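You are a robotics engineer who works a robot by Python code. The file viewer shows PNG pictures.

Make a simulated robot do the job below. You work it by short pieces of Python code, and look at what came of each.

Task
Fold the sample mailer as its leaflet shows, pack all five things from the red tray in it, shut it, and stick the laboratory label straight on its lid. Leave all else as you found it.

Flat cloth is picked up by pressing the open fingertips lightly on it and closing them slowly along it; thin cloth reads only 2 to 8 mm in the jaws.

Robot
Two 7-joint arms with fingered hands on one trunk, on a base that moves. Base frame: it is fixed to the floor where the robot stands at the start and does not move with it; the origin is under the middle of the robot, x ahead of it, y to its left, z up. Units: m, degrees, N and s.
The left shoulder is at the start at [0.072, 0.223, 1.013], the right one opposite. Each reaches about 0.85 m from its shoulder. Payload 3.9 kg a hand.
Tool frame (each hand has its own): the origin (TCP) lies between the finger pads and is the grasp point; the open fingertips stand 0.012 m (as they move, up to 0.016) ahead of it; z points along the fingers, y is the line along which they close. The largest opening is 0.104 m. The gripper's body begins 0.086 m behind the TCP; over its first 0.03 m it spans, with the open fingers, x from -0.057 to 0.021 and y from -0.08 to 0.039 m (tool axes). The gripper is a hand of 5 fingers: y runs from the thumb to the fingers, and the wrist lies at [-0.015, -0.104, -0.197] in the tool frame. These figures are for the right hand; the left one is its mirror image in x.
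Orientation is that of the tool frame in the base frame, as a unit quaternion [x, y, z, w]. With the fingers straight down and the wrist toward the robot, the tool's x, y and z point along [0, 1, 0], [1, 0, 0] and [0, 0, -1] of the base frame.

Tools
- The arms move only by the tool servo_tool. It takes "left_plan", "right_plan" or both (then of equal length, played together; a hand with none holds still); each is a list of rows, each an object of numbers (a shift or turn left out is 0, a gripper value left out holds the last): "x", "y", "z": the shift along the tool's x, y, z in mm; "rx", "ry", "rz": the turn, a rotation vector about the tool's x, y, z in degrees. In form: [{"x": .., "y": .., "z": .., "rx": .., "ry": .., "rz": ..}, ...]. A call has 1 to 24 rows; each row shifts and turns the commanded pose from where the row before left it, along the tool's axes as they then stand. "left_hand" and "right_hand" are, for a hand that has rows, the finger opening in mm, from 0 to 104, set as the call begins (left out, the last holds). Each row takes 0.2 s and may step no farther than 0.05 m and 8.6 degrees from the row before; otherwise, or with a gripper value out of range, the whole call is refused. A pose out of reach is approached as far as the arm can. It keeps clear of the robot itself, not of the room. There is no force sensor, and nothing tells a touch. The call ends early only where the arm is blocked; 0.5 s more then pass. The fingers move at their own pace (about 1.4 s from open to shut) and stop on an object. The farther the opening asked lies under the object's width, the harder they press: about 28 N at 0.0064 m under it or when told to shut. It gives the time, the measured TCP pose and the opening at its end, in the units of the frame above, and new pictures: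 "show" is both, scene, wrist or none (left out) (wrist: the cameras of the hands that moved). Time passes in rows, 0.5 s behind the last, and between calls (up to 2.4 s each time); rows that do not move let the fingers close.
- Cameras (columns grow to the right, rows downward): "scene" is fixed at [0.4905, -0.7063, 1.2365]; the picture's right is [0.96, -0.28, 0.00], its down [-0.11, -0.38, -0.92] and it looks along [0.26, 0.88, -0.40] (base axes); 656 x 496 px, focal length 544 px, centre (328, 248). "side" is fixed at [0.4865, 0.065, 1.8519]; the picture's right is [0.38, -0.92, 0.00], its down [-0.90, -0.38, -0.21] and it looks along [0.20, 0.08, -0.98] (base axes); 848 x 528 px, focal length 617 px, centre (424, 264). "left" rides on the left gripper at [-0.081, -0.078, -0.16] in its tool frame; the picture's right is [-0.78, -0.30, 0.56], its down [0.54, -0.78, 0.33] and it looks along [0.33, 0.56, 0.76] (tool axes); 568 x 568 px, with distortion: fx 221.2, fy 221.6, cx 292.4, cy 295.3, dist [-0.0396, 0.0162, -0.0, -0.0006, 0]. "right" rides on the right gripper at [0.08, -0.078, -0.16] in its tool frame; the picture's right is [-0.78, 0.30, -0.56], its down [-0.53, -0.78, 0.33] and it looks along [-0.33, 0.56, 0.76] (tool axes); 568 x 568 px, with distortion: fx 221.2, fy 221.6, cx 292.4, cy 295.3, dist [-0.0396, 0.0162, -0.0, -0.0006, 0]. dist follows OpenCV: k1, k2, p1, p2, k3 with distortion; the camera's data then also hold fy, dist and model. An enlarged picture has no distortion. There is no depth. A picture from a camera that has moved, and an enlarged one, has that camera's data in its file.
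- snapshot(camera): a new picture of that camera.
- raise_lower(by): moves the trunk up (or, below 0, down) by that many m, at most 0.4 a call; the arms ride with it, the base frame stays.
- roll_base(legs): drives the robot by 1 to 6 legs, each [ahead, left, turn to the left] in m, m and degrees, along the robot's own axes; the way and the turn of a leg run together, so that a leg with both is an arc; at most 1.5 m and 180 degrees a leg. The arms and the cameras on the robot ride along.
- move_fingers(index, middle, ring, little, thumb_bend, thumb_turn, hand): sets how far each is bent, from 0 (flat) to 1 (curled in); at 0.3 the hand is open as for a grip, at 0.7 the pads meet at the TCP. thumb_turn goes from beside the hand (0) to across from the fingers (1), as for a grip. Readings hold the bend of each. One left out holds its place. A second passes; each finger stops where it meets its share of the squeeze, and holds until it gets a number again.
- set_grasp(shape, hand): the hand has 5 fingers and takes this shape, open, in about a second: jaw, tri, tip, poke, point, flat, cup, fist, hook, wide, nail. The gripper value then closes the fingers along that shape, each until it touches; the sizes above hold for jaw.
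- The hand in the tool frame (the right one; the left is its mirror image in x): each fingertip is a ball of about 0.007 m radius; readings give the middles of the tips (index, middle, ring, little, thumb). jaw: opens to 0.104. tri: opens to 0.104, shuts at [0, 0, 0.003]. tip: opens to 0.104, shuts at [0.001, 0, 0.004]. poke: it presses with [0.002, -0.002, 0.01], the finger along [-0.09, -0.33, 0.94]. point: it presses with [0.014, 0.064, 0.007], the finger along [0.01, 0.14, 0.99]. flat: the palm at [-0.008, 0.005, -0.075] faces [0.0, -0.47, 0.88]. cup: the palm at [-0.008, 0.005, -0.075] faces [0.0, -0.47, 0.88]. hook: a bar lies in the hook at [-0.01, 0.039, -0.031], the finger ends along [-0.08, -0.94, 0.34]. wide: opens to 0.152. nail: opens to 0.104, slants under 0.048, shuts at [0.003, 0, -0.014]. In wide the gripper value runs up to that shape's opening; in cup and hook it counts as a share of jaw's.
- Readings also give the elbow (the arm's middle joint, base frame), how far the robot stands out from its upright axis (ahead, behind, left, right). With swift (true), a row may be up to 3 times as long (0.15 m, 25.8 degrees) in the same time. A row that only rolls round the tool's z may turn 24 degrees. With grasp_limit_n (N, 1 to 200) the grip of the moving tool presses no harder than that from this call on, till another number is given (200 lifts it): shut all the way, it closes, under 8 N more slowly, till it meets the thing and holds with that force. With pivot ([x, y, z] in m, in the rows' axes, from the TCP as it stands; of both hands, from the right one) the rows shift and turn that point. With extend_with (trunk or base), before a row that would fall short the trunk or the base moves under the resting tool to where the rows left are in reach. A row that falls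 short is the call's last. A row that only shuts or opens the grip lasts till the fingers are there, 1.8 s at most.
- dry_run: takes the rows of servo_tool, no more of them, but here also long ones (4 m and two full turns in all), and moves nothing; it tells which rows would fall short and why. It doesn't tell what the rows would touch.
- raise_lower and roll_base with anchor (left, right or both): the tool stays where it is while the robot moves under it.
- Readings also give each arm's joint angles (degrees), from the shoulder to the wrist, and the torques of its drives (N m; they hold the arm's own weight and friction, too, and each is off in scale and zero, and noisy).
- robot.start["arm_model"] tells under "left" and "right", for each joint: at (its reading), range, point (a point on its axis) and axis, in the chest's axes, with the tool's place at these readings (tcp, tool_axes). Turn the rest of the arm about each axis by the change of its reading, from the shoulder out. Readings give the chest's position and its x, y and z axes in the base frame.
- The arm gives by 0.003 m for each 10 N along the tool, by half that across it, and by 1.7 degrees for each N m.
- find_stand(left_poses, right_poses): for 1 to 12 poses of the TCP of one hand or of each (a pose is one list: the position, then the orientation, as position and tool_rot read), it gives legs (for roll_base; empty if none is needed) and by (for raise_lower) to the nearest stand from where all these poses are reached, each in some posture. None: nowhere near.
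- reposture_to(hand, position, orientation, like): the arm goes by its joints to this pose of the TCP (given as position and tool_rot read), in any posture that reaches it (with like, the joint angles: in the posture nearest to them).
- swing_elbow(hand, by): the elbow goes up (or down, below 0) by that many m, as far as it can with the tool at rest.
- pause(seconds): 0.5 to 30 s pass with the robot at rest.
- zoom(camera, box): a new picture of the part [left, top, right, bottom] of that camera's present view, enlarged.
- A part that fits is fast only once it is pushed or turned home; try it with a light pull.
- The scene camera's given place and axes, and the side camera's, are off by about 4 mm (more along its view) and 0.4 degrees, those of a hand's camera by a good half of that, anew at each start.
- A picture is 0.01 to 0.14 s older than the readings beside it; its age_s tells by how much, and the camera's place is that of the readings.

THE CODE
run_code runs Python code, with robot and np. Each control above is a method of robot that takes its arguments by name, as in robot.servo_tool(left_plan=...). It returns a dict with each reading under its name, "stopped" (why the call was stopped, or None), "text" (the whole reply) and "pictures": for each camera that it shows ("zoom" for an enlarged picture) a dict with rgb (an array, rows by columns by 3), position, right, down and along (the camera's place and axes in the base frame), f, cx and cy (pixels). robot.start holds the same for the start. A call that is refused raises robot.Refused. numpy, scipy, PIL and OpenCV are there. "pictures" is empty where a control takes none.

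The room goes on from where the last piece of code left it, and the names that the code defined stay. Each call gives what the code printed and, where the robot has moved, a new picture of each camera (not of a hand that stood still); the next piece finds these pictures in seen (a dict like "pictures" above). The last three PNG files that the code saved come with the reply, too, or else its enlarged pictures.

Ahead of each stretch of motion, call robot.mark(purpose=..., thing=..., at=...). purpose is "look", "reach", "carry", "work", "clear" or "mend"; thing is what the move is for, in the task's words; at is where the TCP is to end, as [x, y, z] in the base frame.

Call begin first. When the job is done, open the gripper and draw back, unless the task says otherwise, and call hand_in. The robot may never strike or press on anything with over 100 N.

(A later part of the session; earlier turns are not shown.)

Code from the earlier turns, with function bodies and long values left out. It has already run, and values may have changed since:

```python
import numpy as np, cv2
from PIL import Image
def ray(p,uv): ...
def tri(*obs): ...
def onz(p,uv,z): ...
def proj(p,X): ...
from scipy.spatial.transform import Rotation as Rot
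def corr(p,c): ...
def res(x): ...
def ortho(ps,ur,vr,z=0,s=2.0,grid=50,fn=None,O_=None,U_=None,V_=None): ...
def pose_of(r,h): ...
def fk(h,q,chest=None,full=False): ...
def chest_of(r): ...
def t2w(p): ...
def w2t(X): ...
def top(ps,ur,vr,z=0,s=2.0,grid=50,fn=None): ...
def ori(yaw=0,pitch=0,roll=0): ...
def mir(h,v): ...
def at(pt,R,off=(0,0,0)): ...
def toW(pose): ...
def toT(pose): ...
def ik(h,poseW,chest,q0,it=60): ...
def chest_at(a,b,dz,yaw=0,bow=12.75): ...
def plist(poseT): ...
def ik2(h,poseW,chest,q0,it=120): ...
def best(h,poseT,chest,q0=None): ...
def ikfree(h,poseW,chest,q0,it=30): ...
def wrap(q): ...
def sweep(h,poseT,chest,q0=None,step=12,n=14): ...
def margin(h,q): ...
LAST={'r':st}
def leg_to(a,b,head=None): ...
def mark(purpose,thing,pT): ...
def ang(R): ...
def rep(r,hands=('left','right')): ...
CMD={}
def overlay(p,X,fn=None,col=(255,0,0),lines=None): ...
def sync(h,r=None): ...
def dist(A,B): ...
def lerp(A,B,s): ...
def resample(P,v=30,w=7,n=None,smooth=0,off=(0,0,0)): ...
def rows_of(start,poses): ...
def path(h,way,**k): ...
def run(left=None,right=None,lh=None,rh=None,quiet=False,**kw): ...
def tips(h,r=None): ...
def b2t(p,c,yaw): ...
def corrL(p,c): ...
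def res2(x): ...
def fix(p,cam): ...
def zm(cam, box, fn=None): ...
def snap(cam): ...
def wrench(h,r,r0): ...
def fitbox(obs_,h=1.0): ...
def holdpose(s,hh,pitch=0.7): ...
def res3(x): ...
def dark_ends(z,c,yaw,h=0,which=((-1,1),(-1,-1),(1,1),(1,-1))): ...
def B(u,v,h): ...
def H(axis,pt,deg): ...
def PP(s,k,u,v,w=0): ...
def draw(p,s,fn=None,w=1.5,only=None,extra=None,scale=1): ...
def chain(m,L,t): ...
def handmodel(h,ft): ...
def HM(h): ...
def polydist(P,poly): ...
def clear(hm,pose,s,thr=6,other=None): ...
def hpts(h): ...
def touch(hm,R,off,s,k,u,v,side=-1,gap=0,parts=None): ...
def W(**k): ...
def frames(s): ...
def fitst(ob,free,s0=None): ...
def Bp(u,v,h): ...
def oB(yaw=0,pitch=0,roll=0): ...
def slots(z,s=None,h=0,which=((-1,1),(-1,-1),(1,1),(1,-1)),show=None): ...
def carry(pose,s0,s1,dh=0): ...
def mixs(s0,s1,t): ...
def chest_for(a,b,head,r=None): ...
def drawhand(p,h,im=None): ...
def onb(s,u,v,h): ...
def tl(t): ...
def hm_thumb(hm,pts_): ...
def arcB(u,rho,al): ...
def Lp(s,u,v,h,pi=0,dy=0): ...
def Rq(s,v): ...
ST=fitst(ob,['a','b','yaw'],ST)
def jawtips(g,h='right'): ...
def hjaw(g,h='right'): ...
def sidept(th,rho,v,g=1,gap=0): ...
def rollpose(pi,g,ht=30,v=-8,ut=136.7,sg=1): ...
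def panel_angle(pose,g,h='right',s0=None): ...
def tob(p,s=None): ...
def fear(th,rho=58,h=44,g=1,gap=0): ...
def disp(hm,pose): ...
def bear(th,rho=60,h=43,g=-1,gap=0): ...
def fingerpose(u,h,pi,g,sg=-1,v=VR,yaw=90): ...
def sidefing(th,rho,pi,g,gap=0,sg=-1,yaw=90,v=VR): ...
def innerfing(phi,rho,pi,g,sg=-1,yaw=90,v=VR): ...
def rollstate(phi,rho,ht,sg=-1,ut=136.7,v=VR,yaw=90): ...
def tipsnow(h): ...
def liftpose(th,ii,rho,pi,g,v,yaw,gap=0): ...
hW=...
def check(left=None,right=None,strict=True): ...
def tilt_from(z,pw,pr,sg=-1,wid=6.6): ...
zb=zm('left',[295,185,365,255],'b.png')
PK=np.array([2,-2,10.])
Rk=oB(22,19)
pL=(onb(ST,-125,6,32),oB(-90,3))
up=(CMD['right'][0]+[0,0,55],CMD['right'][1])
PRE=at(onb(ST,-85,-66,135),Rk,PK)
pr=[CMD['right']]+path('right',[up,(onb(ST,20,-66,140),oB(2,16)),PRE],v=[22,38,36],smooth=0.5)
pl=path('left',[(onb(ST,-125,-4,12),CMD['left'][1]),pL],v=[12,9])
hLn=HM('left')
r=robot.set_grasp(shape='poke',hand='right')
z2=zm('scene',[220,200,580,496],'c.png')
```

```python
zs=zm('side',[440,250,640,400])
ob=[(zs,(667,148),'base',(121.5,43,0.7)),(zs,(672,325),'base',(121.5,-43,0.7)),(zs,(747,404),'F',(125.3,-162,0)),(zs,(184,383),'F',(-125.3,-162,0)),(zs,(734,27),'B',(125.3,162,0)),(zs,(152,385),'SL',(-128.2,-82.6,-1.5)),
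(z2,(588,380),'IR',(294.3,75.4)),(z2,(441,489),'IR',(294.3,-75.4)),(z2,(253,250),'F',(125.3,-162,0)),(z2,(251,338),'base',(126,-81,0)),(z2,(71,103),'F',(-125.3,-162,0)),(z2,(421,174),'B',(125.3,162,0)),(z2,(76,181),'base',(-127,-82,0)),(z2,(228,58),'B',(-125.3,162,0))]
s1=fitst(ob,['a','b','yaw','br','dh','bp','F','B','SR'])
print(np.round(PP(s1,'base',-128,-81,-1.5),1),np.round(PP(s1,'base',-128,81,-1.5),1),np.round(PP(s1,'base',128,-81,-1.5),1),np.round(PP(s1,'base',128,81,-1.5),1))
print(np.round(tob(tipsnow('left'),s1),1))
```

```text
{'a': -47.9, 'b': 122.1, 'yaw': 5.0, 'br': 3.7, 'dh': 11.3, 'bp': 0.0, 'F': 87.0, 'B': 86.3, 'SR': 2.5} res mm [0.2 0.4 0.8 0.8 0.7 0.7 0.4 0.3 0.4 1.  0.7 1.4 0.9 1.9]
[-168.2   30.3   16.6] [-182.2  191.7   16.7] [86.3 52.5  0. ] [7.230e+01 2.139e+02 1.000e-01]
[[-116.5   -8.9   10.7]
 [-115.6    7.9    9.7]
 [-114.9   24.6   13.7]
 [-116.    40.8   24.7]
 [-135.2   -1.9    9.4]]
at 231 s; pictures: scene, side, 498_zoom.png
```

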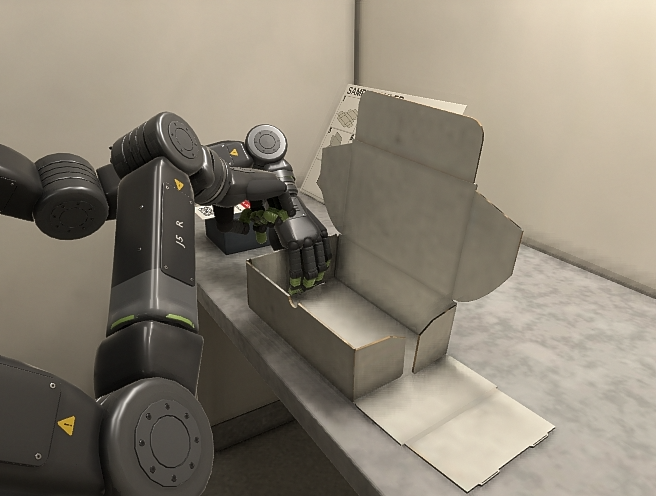

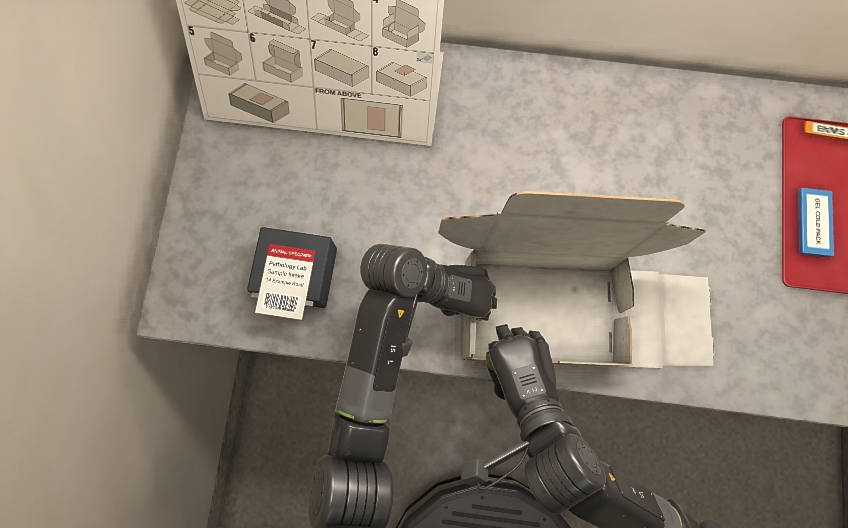

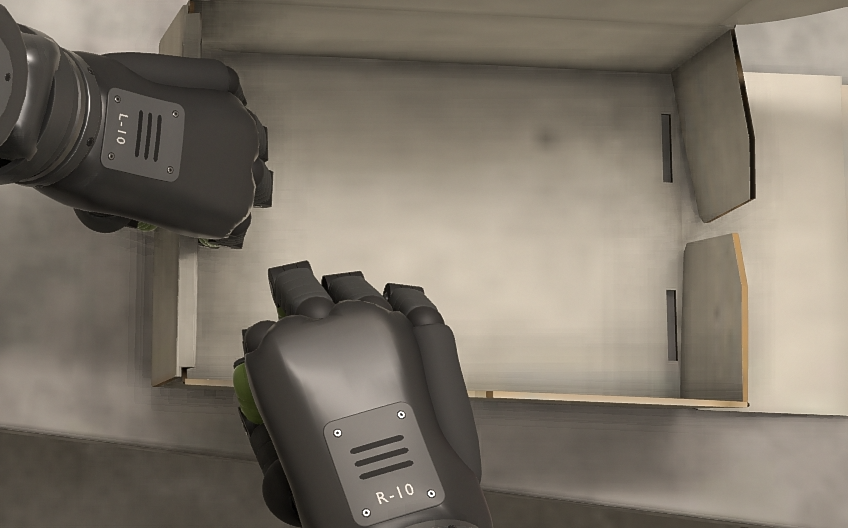

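```python
ST.update(s1);ST.update(br=0,dh=0,bp=0,SR=0,a=s1['a']-0.4,GL=62)
TK=np.array([2.6,2.0,3.4]);Rk=oB(20,17)
pL=(CMD['left'][0]+[0,0,-22],CMD['left'][1])
HV=at(onb(ST,-122.5,-62,100),Rk,TK)
pr=path('right',[at(onb(ST,-118,-63,128),Rk,TK),HV],v=[14,12],smooth=0.3)
pl=path('left',[pL],n=3)
hK=HM('right');hLn=HM('left')
for b in pr+[at(onb(ST,-122.5,-62,88),Rk,TK)]: print(np.round(tob(b[0])),clear(hK,b,ST,8,(hLn,pL)))
check(left=pl,right=pr)
r=run(left=pl,right=pr)
print(np.round(tob(tips('right'))[0],1),r['right_fingertips'][0],np.round(tob(tips('left')),1))
zq=zm('scene',[232,235,292,280]);im=draw(zq,ST,w=0);Image.fromarray(drawhand(zq,'right',im)).save('a.png')
zb=zm('left',[270,140,370,240]);im=draw(zb,ST,w=0);Image.fromarray(drawhand(zb,'right',im)).save('b.png')
zr=zm('right',[230,250,330,350]);im=draw(zr,ST,w=0);Image.fromarray(im).save('c.png')
```

```text
[-99. -72. 139.] []
[-109.  -67.  134.] []
[-115.  -65.  125.] []
[-117.  -64.  114.] ['OTHER idxM-palm 30']
[-119.  -64.  103.] ['OTHER idxM-palm 24']
[-119.  -64.   91.] ['FL:idxT 3', 'SL:idxT 2', 'GL:idxT -3', 'IL:idxT -3', 'OTHER midP-palm 19']
t 232.4 stopped: None
left [-171.9  110.    10.5] [-89.4   3.3  -0.2]  meas-cmd [0.5 0.8 0.5] rot [-0.2 -0.3 -0. ] fk-meas [-1.6 -1.6  1.5] open 0.0099 
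   q [57.7, 12.5, -19.9, 43.8, -116.7, 91.2, 97.6] tq [17.07, 0.87, 2.24, 4.65, 0.43, -0.09, 0.0] elbow [-299. -180.  193.]
right [-160.8   48.8  102.1] [25.1 16.8 -0.1]  meas-cmd [ 0.5  0.6 -0.6] rot [-0.2 -0.2  0.1] fk-meas [ 0.1 -1.2  1. ] open 0.0001 
   q [54.3, -0.5, -62.2, 89.4, 9.9, -72.5, 45.0] tq [16.39, -4.68, 3.24, 4.47, -0.6, 0.7, -0.12] elbow [ 186. -195.  162.]
[-121.7  -63.4   99.2] [0.003, 0.0001, 0.0031] [[-115.2   -8.6    8.1]
 [-113.5    9.     8.1]
 [-112.4   25.3   12.4]
 [-112.5   40.3   22.5]
 [-133.5   -0.7    8.1]]
at 232 s; pictures: scene, right, left, side, a.png, b.png, c.png
```

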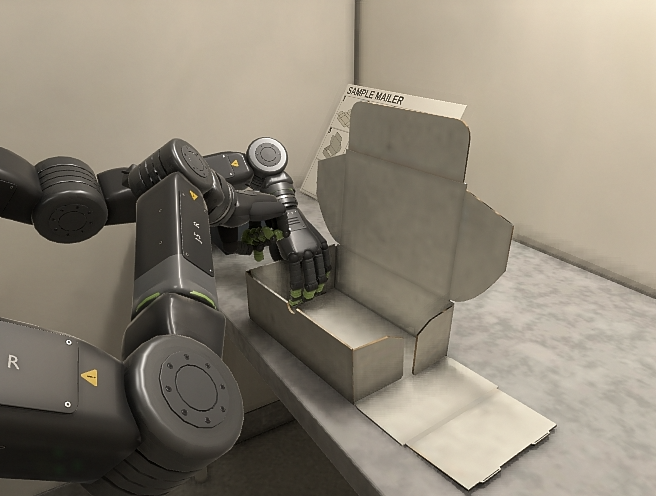

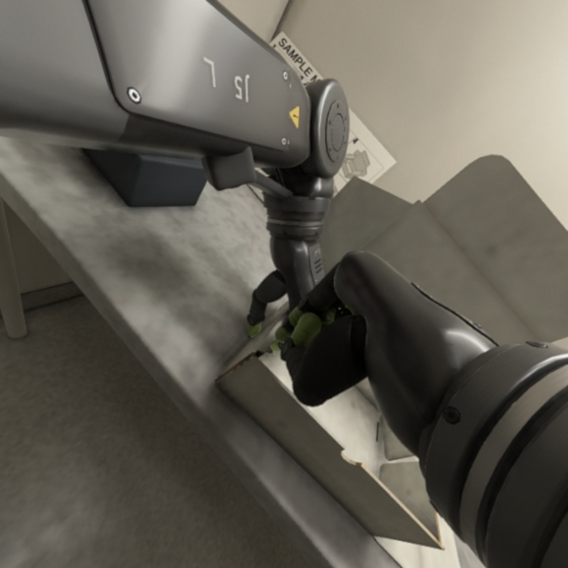

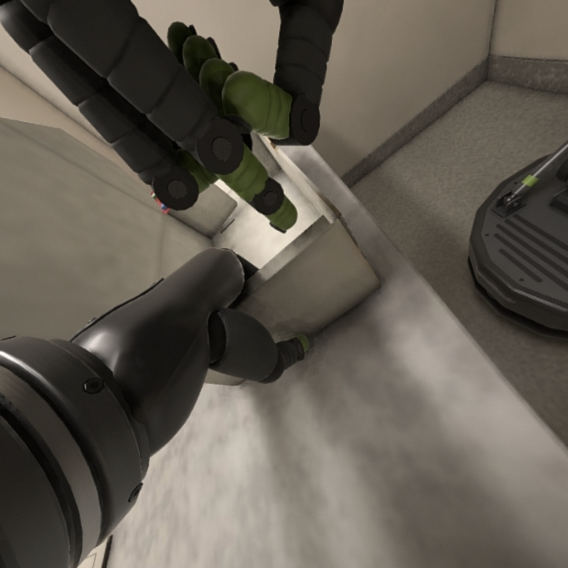

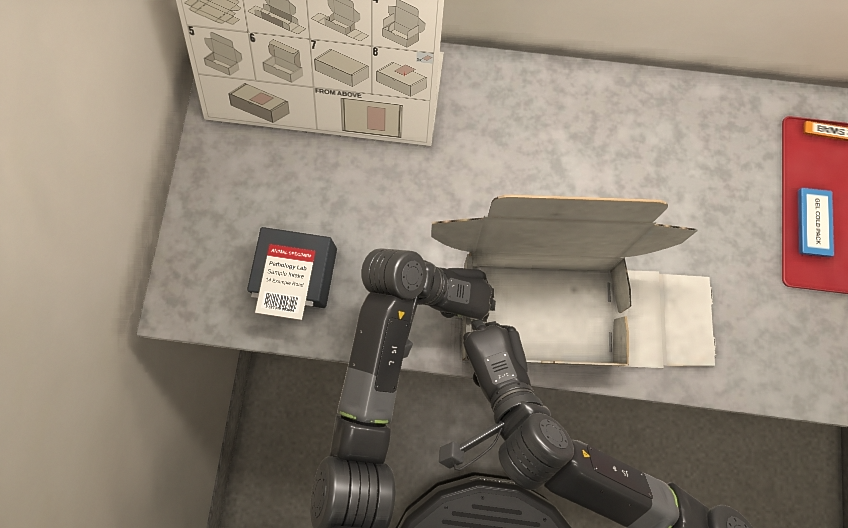

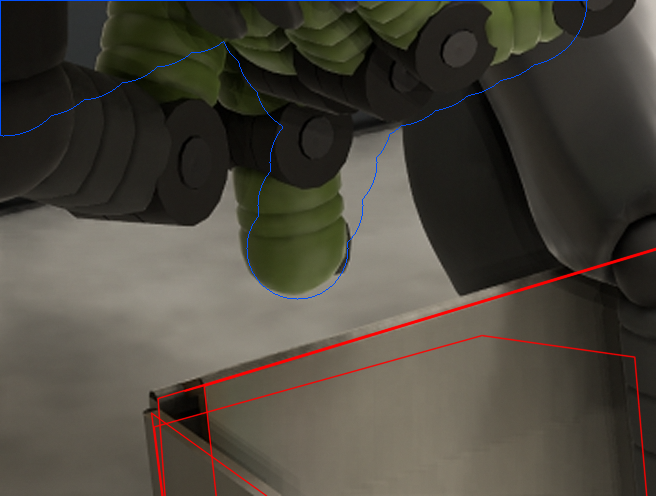

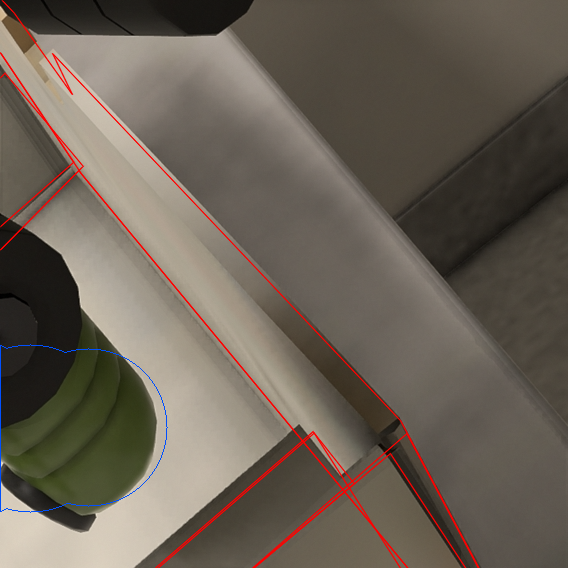

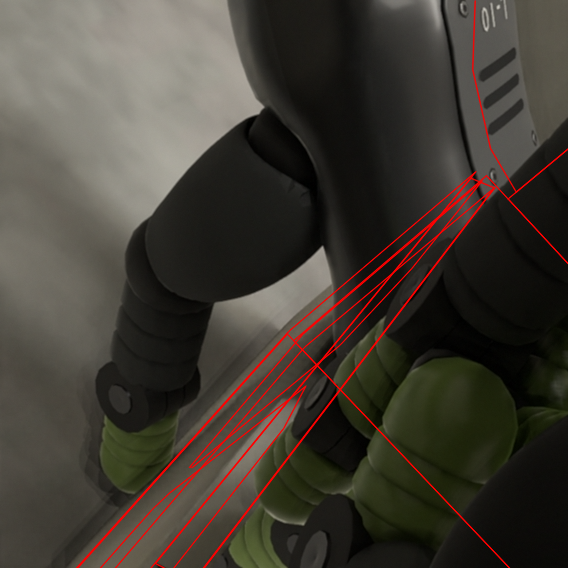

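```python
Xb,e1=tri((zq,(294,245)),(zb,(78,432)));Xr,e2=tri((zq,(199,385)),(zb,(309,438)));Xo,e3=tri((zq,(154,397)),(zb,(387,455)))
print(np.round(tob(w2t(Xb)),1),e1,np.round(tob(w2t(Xr)),1),e2,np.round(tob(w2t(Xo)),1),e3)
for X in (Xb,Xr): print(np.round(tob(w2t(X)),1))
print(np.round(tob(PP(ST,'IL',-216,-78.5)),1))
```

```text
[-122.4  -62.9   99.7] [np.float64(0.0004800679328552915), np.float64(0.00048006793285536217)] [-123.   -78.3   82.8] [np.float64(0.0005534333674216868), np.float64(0.0005534333674212594)] [-128.6  -82.6   80. ] [np.float64(0.0003666760878110361), np.float64(0.00036667608781109626)]
[-122.4  -62.9   99.7]
[-123.   -78.3   82.8]
[-122.4  -78.5   82.6]
at 232 s; pictures: none, as the robot has not moved
```

```python
rR0=LAST['r'];TK=np.array([3,0.1,3.1])
tp=CMD['right'][0]+CMD['right'][1]@TK;c0=tp+(onb(ST,-0.8,0,-8.5)-onb(ST,0,0,0));hd=np.radians(25);back=np.array([np.sin(hd),-np.cos(hd),0])
Rk2=oB(20,15)
def pk(d): return at(c0+np.array([0,0,-d])+back*0.4*max(d-2,0),Rk2,TK)
mark('mend','ridge of the left side wall',pk(4)[0])
r=run(right=[pk(-2),pk(2),pk(7),pk(12),pk(15)])
def look_ridge():
    zq=zm('scene',[232,240,292,285],'a.png');zb=zm('left',[280,180,360,260],'b.png');zt=zm('scene',[303,283,338,310],'c.png');return zq,zb,zt
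print(wrench('right',r,rR0),np.round(tob(tips('right'))[0],1),r['right_fingertips'][0])
zq,zb,zt=look_ridge()
```

```text
t 233.9 stopped: None
right [-161.8   46.1   90. ] [25.1 16.1 -0.1]  meas-cmd [-1.8  2.7 10.8] rot [1.  0.4 0.1] fk-meas [ 0.2 -2.   2.6] open 0.0001 
   q [53.2, -0.7, -62.4, 88.5, 9.5, -71.4, 44.9] tq [6.03, -0.47, -3.11, -0.48, 1.84, -1.58, -0.2] elbow [ 184. -195.  162.]
[  1.7  -4.7 -18.4] [-122.8  -63.7   86.6] [0.0022, 0.002, 0.0041]
at 234 s; pictures: scene, right, side, a.png, b.png, c.png
```

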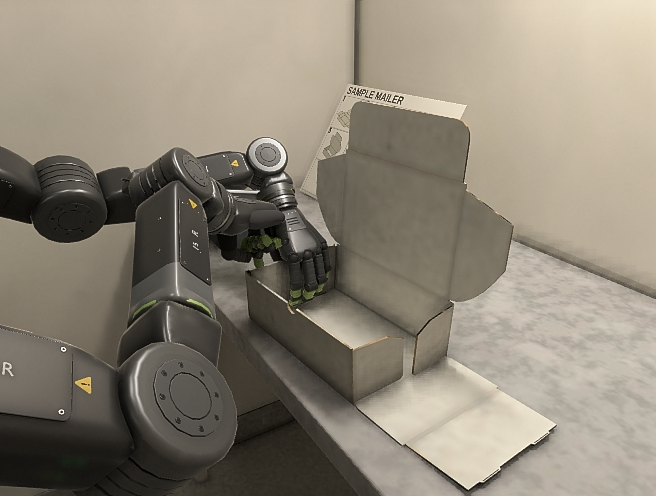

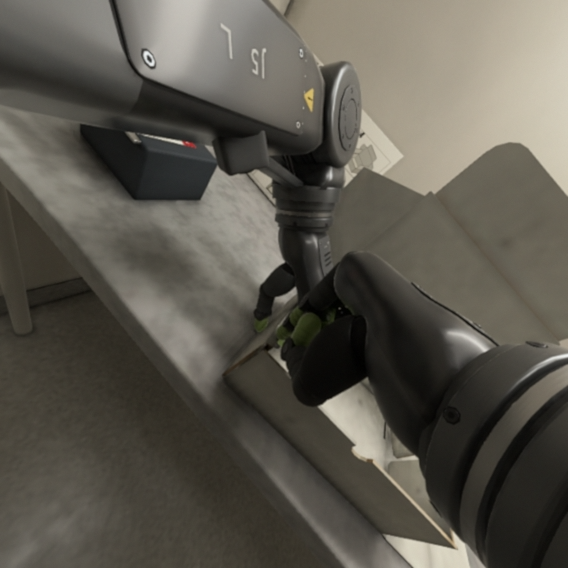

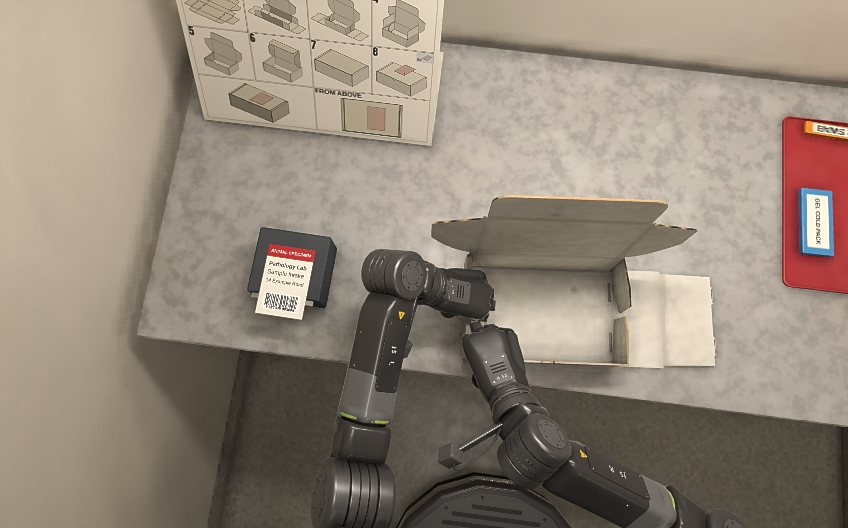

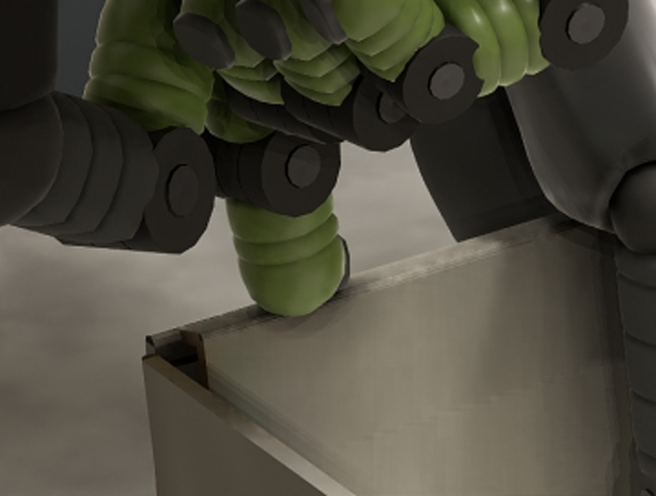

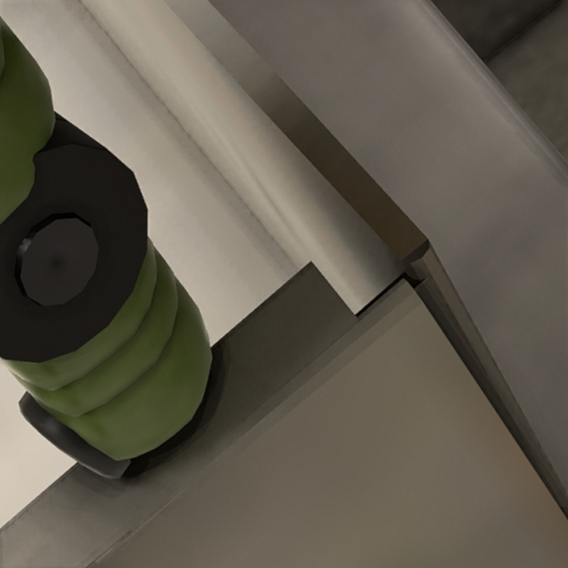

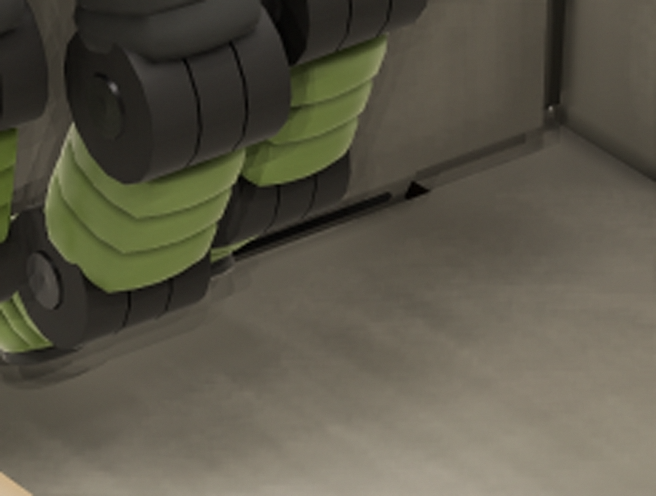

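```python
print(tilt_from(zb,(358,316),(310,262)),tob(w2t(zb['position'])))
r=run(right=[pk(21),pk(26),pk(30)])
print(wrench('right',r,rR0),np.round(tob(tips('right'))[0],1),r['right_fingertips'][0])
zq,zb,zt=look_ridge()
```

```text
(array([41.77477599, 39.29539806]), np.float64(5.433484351210131), np.float64(13.637216474791188)) [-218.16017091  -74.29999277  161.35875732]
t 235.3 stopped: None
right [-159.1   40.5   88.7] [25.4 17.7  0.3]  meas-cmd [-1.6  2.5 24.5] rot [2.4 1.4 0.4] fk-meas [-0.1 -2.   0.6] open 0.0001 
   q [51.8, 0.2, -62.7, 90.1, 7.6, -70.5, 45.7] tq [-3.55, 4.13, -7.86, -6.13, 4.0, -4.02, -0.44] elbow [ 191. -201.  151.]
[  3.2  -6.6 -36.2] [-121.2  -63.9   86. ] [0.0008, 0.0073, 0.0052]
at 235 s; pictures: scene, right, side, a.png, b.png, c.png
```

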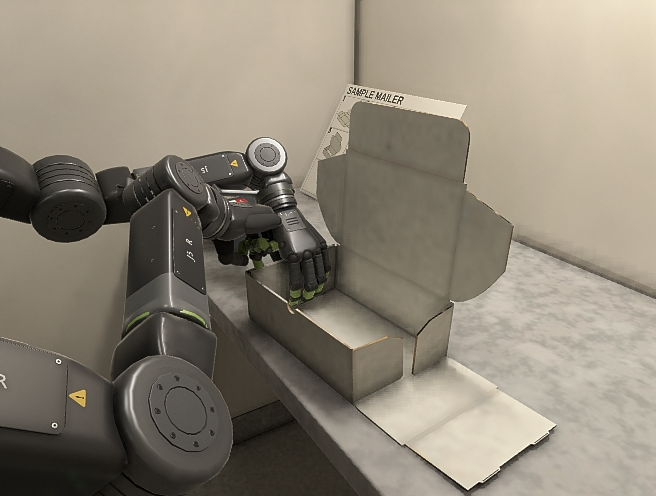

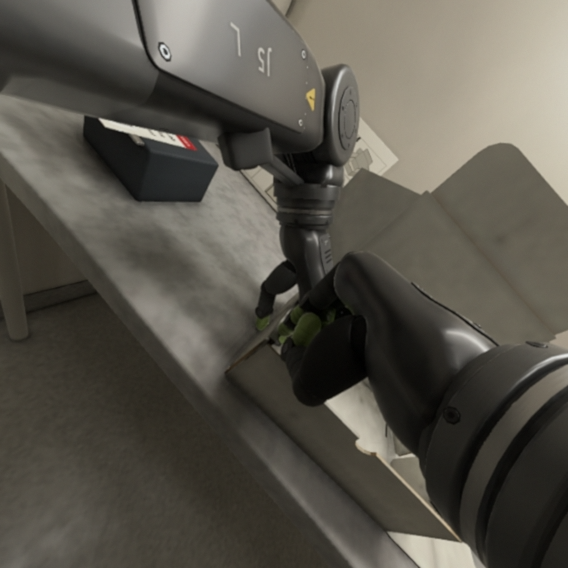

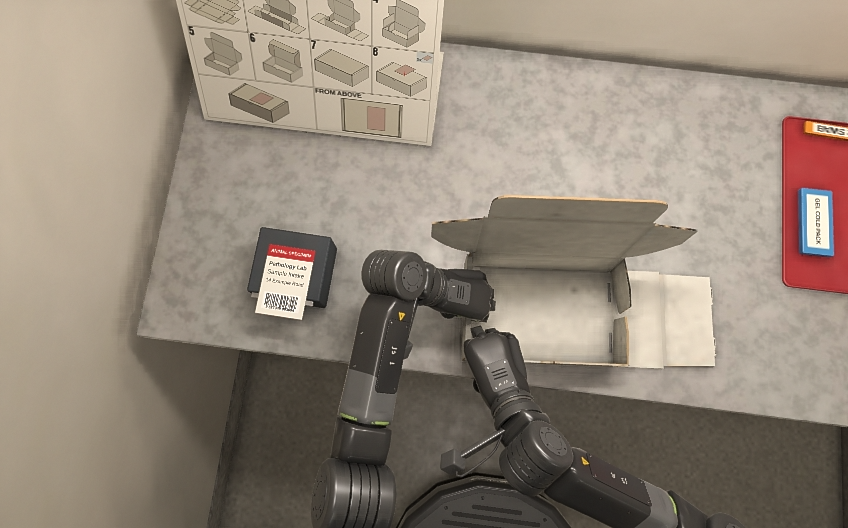

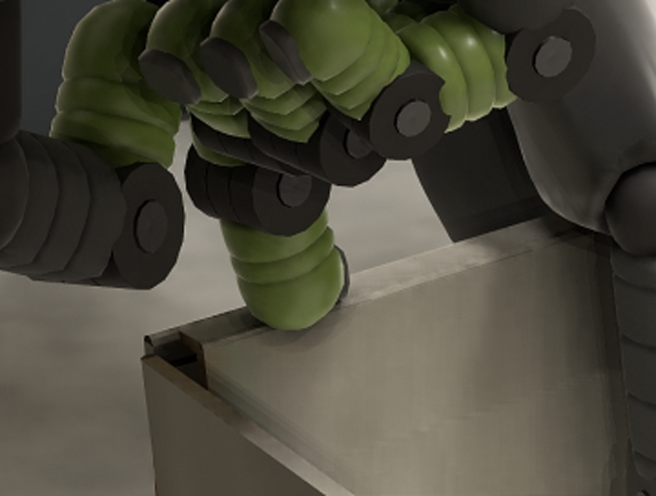

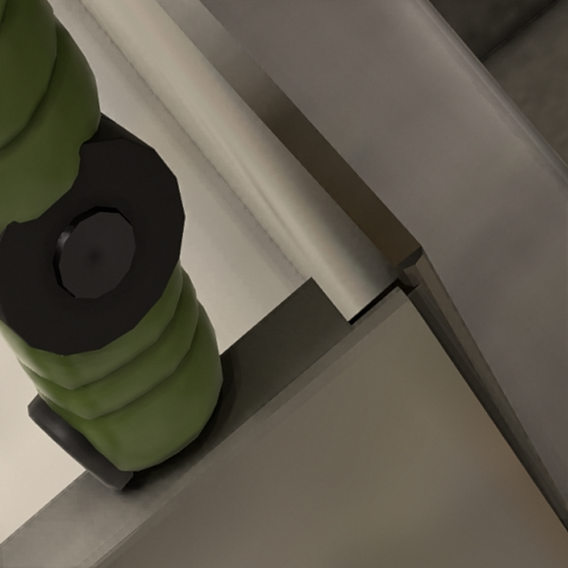

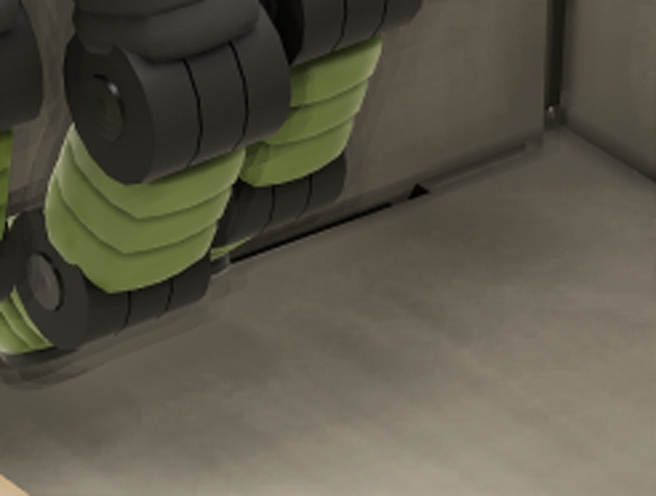

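```python
print(tilt_from(zb,(352,325),(314,277)))
p36=(CMD['right'][0]+[0,0,-7]+back*1+(onb(ST,-1,0,0)-onb(ST,0,0,0)),CMD['right'][1])
r=run(right=path('right',[p36],n=2),quiet=True)
print(wrench('right',r,rR0),np.round(tob(tips('right'))[0],1),r['right_fingertips'][0])
zb0=zm('left',[280,180,360,260]);zt0=zm('scene',[303,283,338,310])
mark('clear','left side wall of the mailer',pk(-14)[0])
r=run(left=[(CMD['left'][0]+[0,0,2],CMD['left'][1])]*2,lh=44,grasp_limit_n=200,quiet=True)
r=run(right=[pk(24),pk(12),pk(0),pk(-14)])
zb=zm('left',[280,180,360,260]);zt=zm('scene',[303,283,338,310])
Image.fromarray(np.hstack([zb0['rgb'],zb['rgb']])).save('a.png');Image.fromarray(np.hstack([zt0['rgb'],zt['rgb']])).save('b.png')
```

```text
(array([42.06580724, 39.95968111]), np.float64(4.555636850336677), np.float64(1.5839367885126734))
[  1.6  -9.1 -44. ] [-122.2  -64.    87.3] [0.0008, 0.0048, 0.0037]
t 239.2 stopped: None
right [-163.3   49.5  108.4] [24.9 14.9 -0.2]  meas-cmd [-1.2  1.3  0.2] rot [-0.  -0.2 -0.1] fk-meas [ 0.  -2.3  1.2] open 0.0001 
   q [55.5, -1.7, -61.2, 88.1, 12.0, -74.3, 43.7] tq [17.51, -4.98, 3.01, 3.88, -0.55, 0.78, -0.09] elbow [ 180. -190.  170.]
at 239 s; pictures: scene, right, left, side, a.png, b.png
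```

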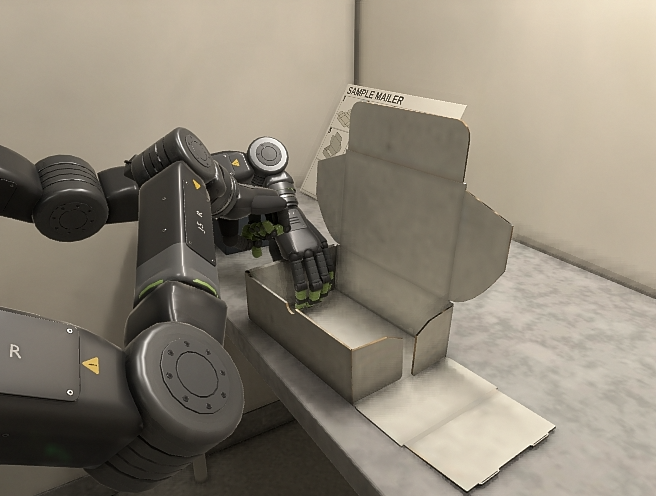

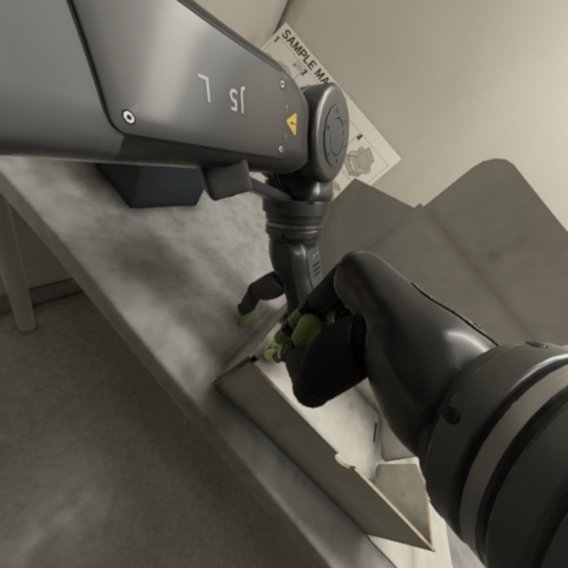

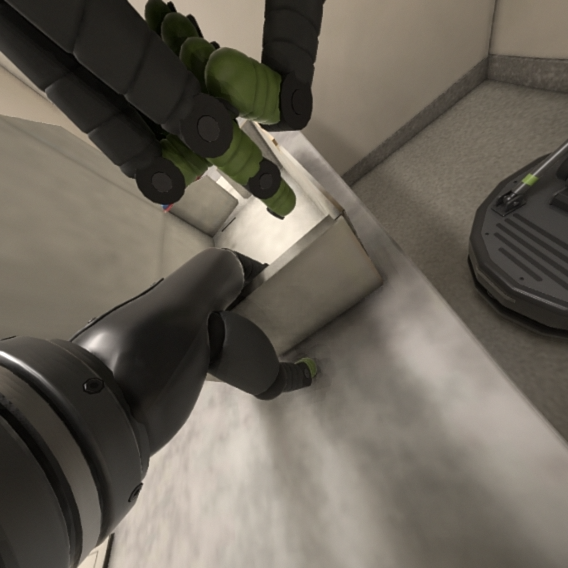

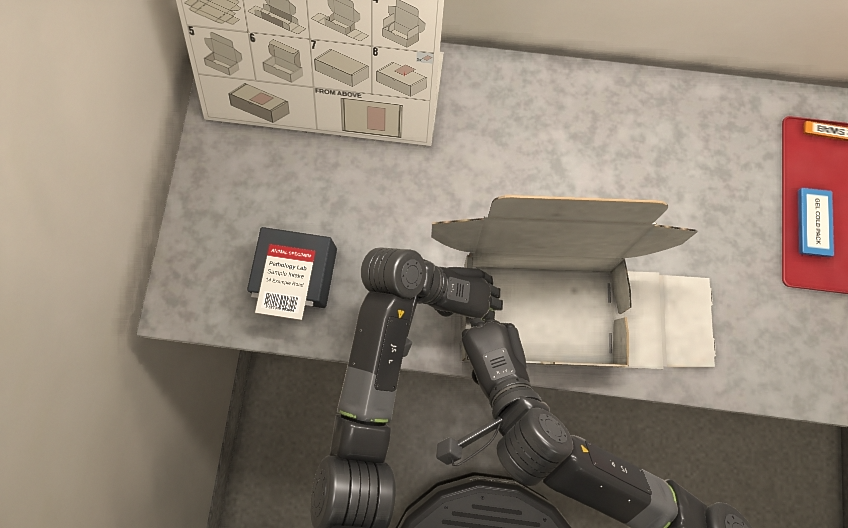

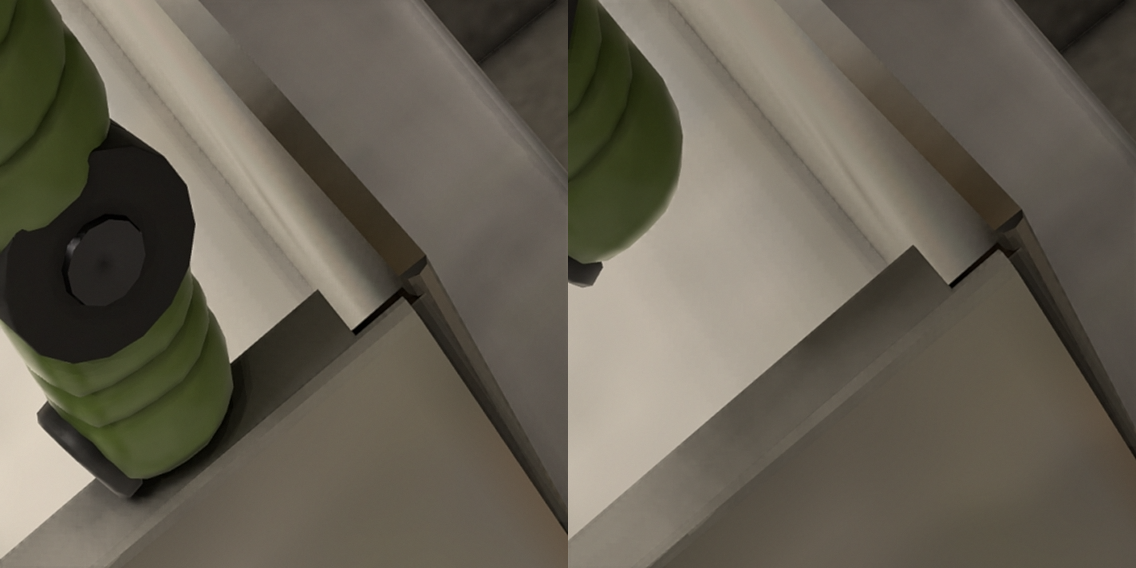

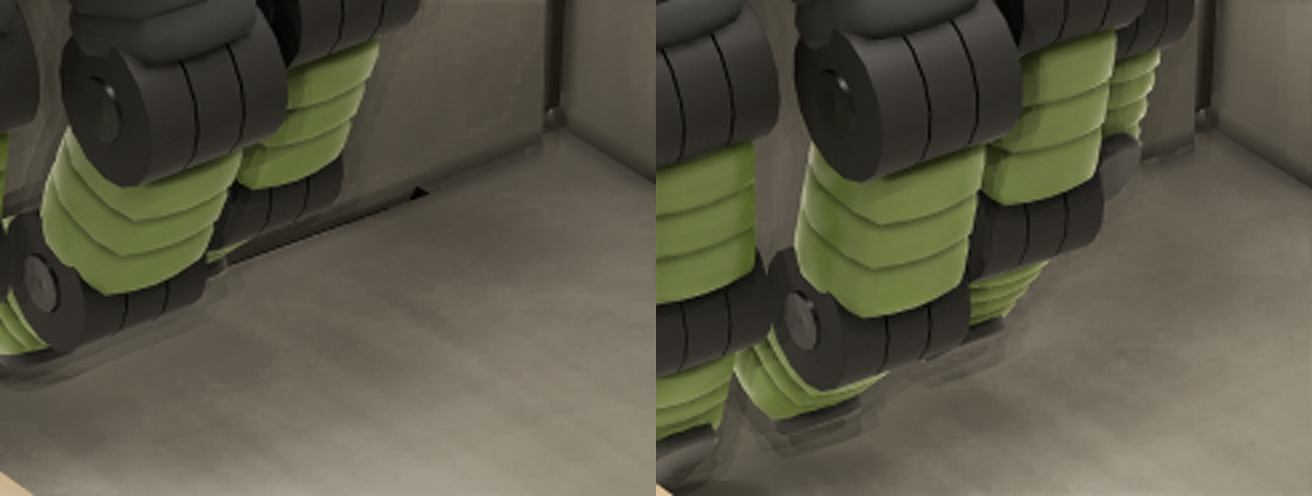

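```python
ST.update(GL=88,IL=180,SL=90,F=87,B=86.3)
ch=chest_of(LAST['r']);q0=np.array(LAST['r']['left_joint angles'])
def simrep(h,qa,qb,n=9):
    for t in np.linspace(0,1,n):
        q=qa*(1-t)+qb*t;p,R,P,A=fk(h,q,ch,True);pT,RT=toT((p,R));print('  ',np.round(pT),'wrist',np.round(w2t(P[5])),'elbow',np.round(w2t(P[3])),'cam',np.round(pT+RT@[-86,-86,-172]))
S=(np.array([-215,-20,135.]),ori(-70,22))
qS=ik2('left',toW(S),ch,q0,30)[0];print(np.round(qS))
def ik0(h,poseW,chest,q0,it=60):
    q=np.array(q0,float)
    for i in range(it):
        p,R,P,A=fk(h,q,chest,True);e=np.concatenate([poseW[0]-p,0.3*Rot.from_matrix(poseW[1]@R.T).as_rotvec()])
        J=np.vstack([np.cross(A,p-P).T,0.3*A.T]);dq=np.degrees(J.T@np.linalg.solve(J@J.T+1e-5*np.eye(6),e));m=np.abs(dq).max()
        q=q+dq*min(1,6/max(m,1e-9))
    return q
qS=ik0('left',toW(S),ch,q0);print('S',np.round(qS))
for E in [(np.array([-130,-70,135.]),ori(-25,15)),(np.array([-150,-90,150.]),ori(-25,30))]:
    m,qE,el=best('left',E,ch);print('E',m,qE,el);simrep('left',qS,qE)
```

```text
[ 30.  44. -13. 103. -86.  74. 135.]
S [  28.   24.    5.  103. -101.   95.  134.]
E 5 [ 52.  52. -59. 138.  30. -72.  53.] [-490. -287.  228.]
   [-215.  -20.  135.] wrist [-381.  -64.  279.] elbow [-376. -309.  100.] cam [-321. -150.  262.]
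   [-144.   -7.  228.] wrist [-345.  -68.  305.] elbow [-391. -299.  114.] cam [-291. -152.  272.]
   [-95. -21. 319.] wrist [-311.  -77.  322.] elbow [-406. -291.  130.] cam [-252. -158.  287.]
   [-72. -34. 390.] wrist [-281.  -91.  332.] elbow [-421. -285.  146.] cam [-212. -169.  309.]
   [-67. -28. 427.] wrist [-254. -109.  334.] elbow [-435. -280.  162.] cam [-177. -182.  333.]
   [-67.  -5. 414.] wrist [-234. -129.  331.] elbow [-449. -278.  178.] cam [-148. -189.  350.]
   [-70.  13. 349.] wrist [-219. -152.  323.] elbow [-463. -278.  195.] cam [-124. -191.  349.]
   [-85.  -2. 246.] wrist [-210. -175.  313.] elbow [-476. -281.  212.] cam [-107. -197.  324.]
   [-129.  -66.  141.] wrist [-207. -200.  302.] elbow [-488. -285.  228.] cam [-105. -220.  282.]
E -99 [ 23.  58. -40. 144.  12. -59.  51.] [-511. -376.  192.]
   [-215.  -20.  135.] wrist [-381.  -64.  279.] elbow [-376. -309.  100.] cam [-321. -150.  262.]
   [-163.  -12.  202.] wrist [-358.  -77.  290.] elbow [-396. -316.  107.] cam [-301. -160.  257.]
   [-124.  -21.  270.] wrist [-335.  -93.  296.] elbow [-415. -323.  116.] cam [-273. -170.  258.]
   [-106.  -34.  328.] wrist [-313. -111.  296.] elbow [-434. -331.  125.] cam [-240. -183.  265.]
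   [-104.  -34.  361.] wrist [-293. -133.  292.] elbow [-451. -339.  137.] cam [-209. -197.  278.]
   [-113.  -23.  358.] wrist [-276. -157.  285.] elbow [-468. -348.  149.] cam [-184. -209.  288.]
   [-124.  -12.  312.] wrist [-263. -184.  276.] elbow [-484. -357.  162.] cam [-163. -218.  289.]
   [-139.  -25.  230.] wrist [-253. -213.  268.] elbow [-498. -367.  177.] cam [-149. -230.  274.]
   [-164.  -79.  135.] wrist [-248. -244.  261.] elbow [-512. -376.  193.] cam [-144. -257.  246.]
at 239 s; pictures: none, as the robot has not moved
```

```python
zs=zm('side',[440,250,740,420]);s1=fitst(slots(zs,which=((1,1),(1,-1))),['a','b','yaw']);ST.update(s1)
piv=tob(CMD['left'][0]);print(piv)
def about(s,dy,pv):
    P=onb(s,pv[0],pv[1],0);s2=dict(s);s2['yaw']=s['yaw']+dy;Q=onb(s2,pv[0],pv[1],0);s2['a']+=P[0]-Q[0];s2['b']+=P[1]-Q[1];return s2
s1=dict(ST);sT=about(s1,-25,piv);print({k:round(sT[k],1) for k in('a','b','yaw')})
HK=at(onb(ST,92,-66,68),oB(12,15),TK)
pr=path('right',[at(onb(ST,-90,-66,112),oB(18,15),TK),at(onb(ST,78,-66,104),oB(12,15),TK),HK],v=[30,42,16],smooth=0.5)
HK2=at(onb(ST,92,-76,68),oB(12,15),TK)
pp=[carry(HK2,s1,about(s1,-25*t,piv)) for t in (0.06,0.22,0.42,0.62,0.8,0.93,1)]
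pp=[(p+R@TK-ori(17-12*t,15)@TK,ori(17-12*t,15)) for (p,R),t in zip(pp,np.linspace(0.1,1,7))]
for b in pr: print(np.round(tob(b[0]+b[1]@TK)),clear(hK,b,ST,8))
print(clear(hK,pp[-1],sT,8))
check(right=pr+pp)
mark('reach','front wall of the mailer',HK[0])
r=run(left=[(CMD['left'][0]+[0,0,1],CMD['left'][1])],right=pr,lh=0,grasp_limit_n=10,quiet=True)
mark('carry','mailer',pp[-1][0])
r=run(right=pp)
zs=zm('side',[420,250,740,460]);s2=fitst(slots(zs,sT,which=((1,1),(1,-1))),['a','b','yaw'],sT);draw(zs,s2,'a.png')
```

```text
{'a': -47.2, 'b': 122.3, 'yaw': 4.4} res mm [0.]
[-125.77436013   -3.50065687   12.        ]
{'a': np.float64(-53.4), 'b': np.float64(68.2), 'yaw': np.float64(-20.6)}
[-95. -66. 110.] []
[-58. -66. 110.] []
[-19. -66. 109.] []
[ 21. -66. 107.] []
[ 60. -66. 105.] []
[ 81. -66.  96.] []
[ 87. -66.  82.] []
[ 92. -66.  68.] []
['F:idxT 3']
t 244.0 stopped: None
right [  9.5 -34.3  71.4] [ 4.9 14.9  0.1]  meas-cmd [0.5 1.8 0.4] rot [-0.1  0.1 -0.1] fk-meas [ 0.8 -2.3  2.7] open 0.0001 
   q [37.5, 19.4, -58.3, 121.9, -2.6, -93.1, 56.7] tq [12.69, -2.06, 1.21, 4.45, -0.11, 0.42, -0.16] elbow [ 303. -269.  109.]
{'a': -53.4, 'b': 68.2, 'yaw': -20.6} res mm []
at 244 s; pictures: scene, right, left, side, a.png
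```

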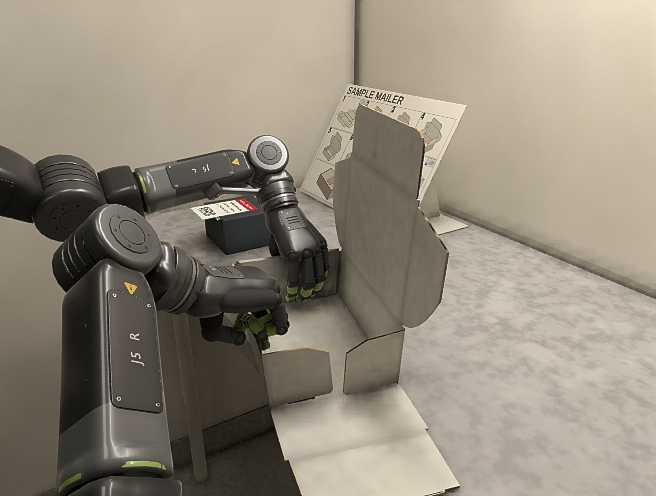

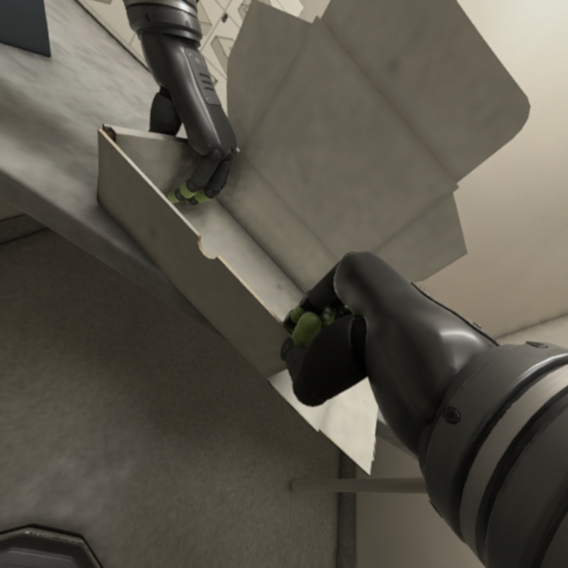

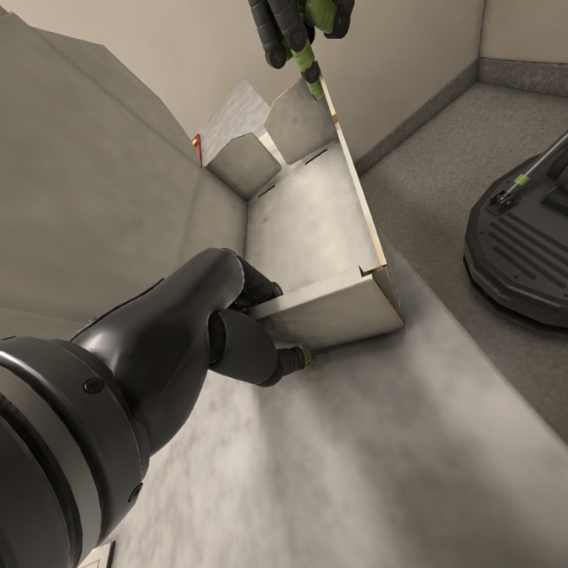

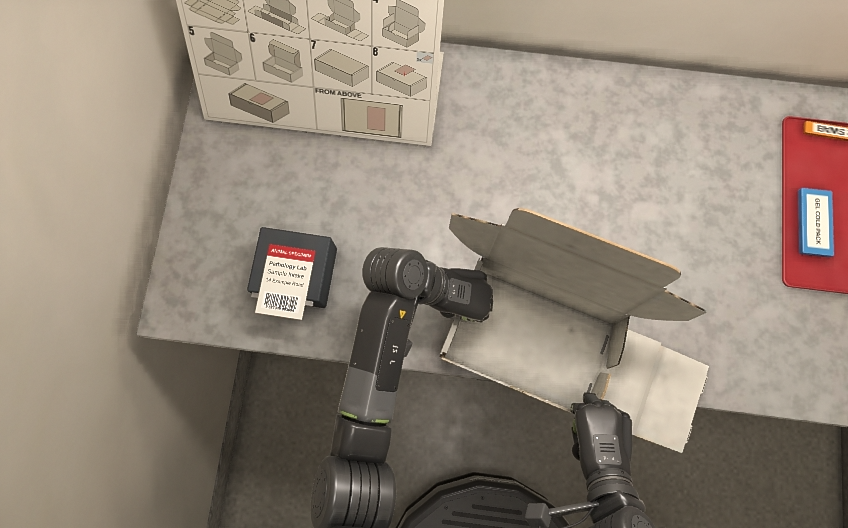

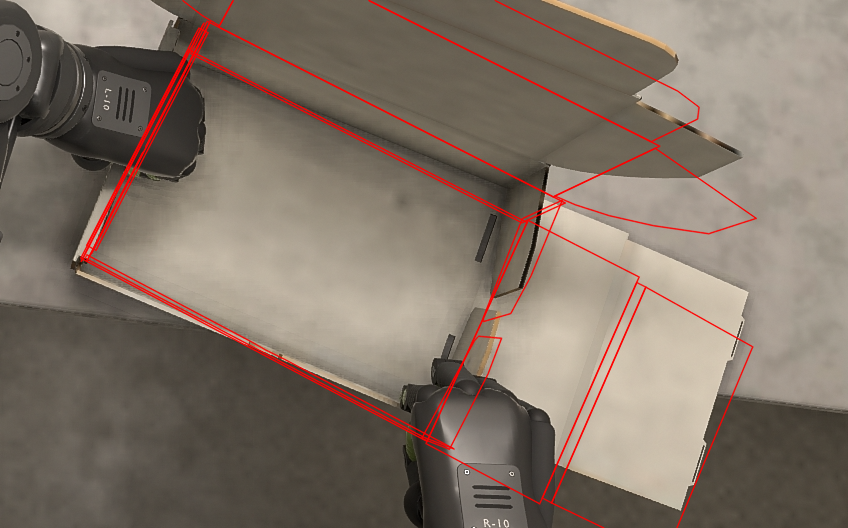

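```python
ST.update(sT);ST.update(yaw=-16.5,b=78)
tp=CMD['right'][0]+CMD['right'][1]@TK
pr=path('right',[at(tp+[2,6,10],CMD['right'][1],TK),at(tp+[8,4,40],ori(10,20),TK),at(tp+[70,-25,55],ori(28,36),TK),at(tp+[170,-62,35],ori(50,52),TK)],v=[12,20,36,38],w=8.2,smooth=0.5)
for b in pr: print(np.round(tob(b[0]+b[1]@TK)),clear(hK,b,ST,8))
check(right=pr)
mark('reach','right side flap of the mailer',pr[-1][0])
r=run(left=[(CMD['left'][0]+[0,0,2],CMD['left'][1])],right=pr,lh=70,grasp_limit_n=200,quiet=True)
r=robot.set_grasp(shape='jaw',hand='right');rep(r)
zs=zm('side',[420,250,740,460],'a.png');z2=zm('scene',[200,220,500,496],'b.png');zl=zm('left',[200,120,440,360],'c.png')
```

```text
[ 90. -87.  79.] ['F:idxT -7']
[ 93. -86.  97.] []
[105. -87. 110.] []
[127. -91. 115.] []
[150. -94. 120.] []
[176. -97. 120.] []
[207. -99. 115.] []
[ 238. -101.  109.] []
[ 270. -103.  103.] []
t 247.9 stopped: None
left [-171.6  108.7   15.2] [-89.5   3.   -0.1]  meas-cmd [ 0.7 -0.5  0.2] rot [-0.1  0.  -0.2] fk-meas [-1.5 -1.9  0.9] open 0.0693 
   q [57.9, 12.6, -20.0, 43.8, -116.6, 91.4, 97.8] tq [19.27, 0.84, 2.89, 5.41, 0.77, -0.15, 0.05] elbow [-302. -181.  195.]
right [179.3 -94.  106.9] [50.2 51.9  0.1]  meas-cmd [-0.4  2.7  2.1] rot [-0.1 -0.   0.2] fk-meas [-0.7 -2.3 -0.8] open 0.0947 
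   q [-16.0, 60.1, -7.6, 119.9, -22.0, 21.7, 71.5] tq [5.67, 9.26, 3.84, 4.31, 0.61, 0.46, -0.12] elbow [ 488. -492.  197.]
at 248 s; pictures: scene, right, left, side, a.png, b.png, c.png
```

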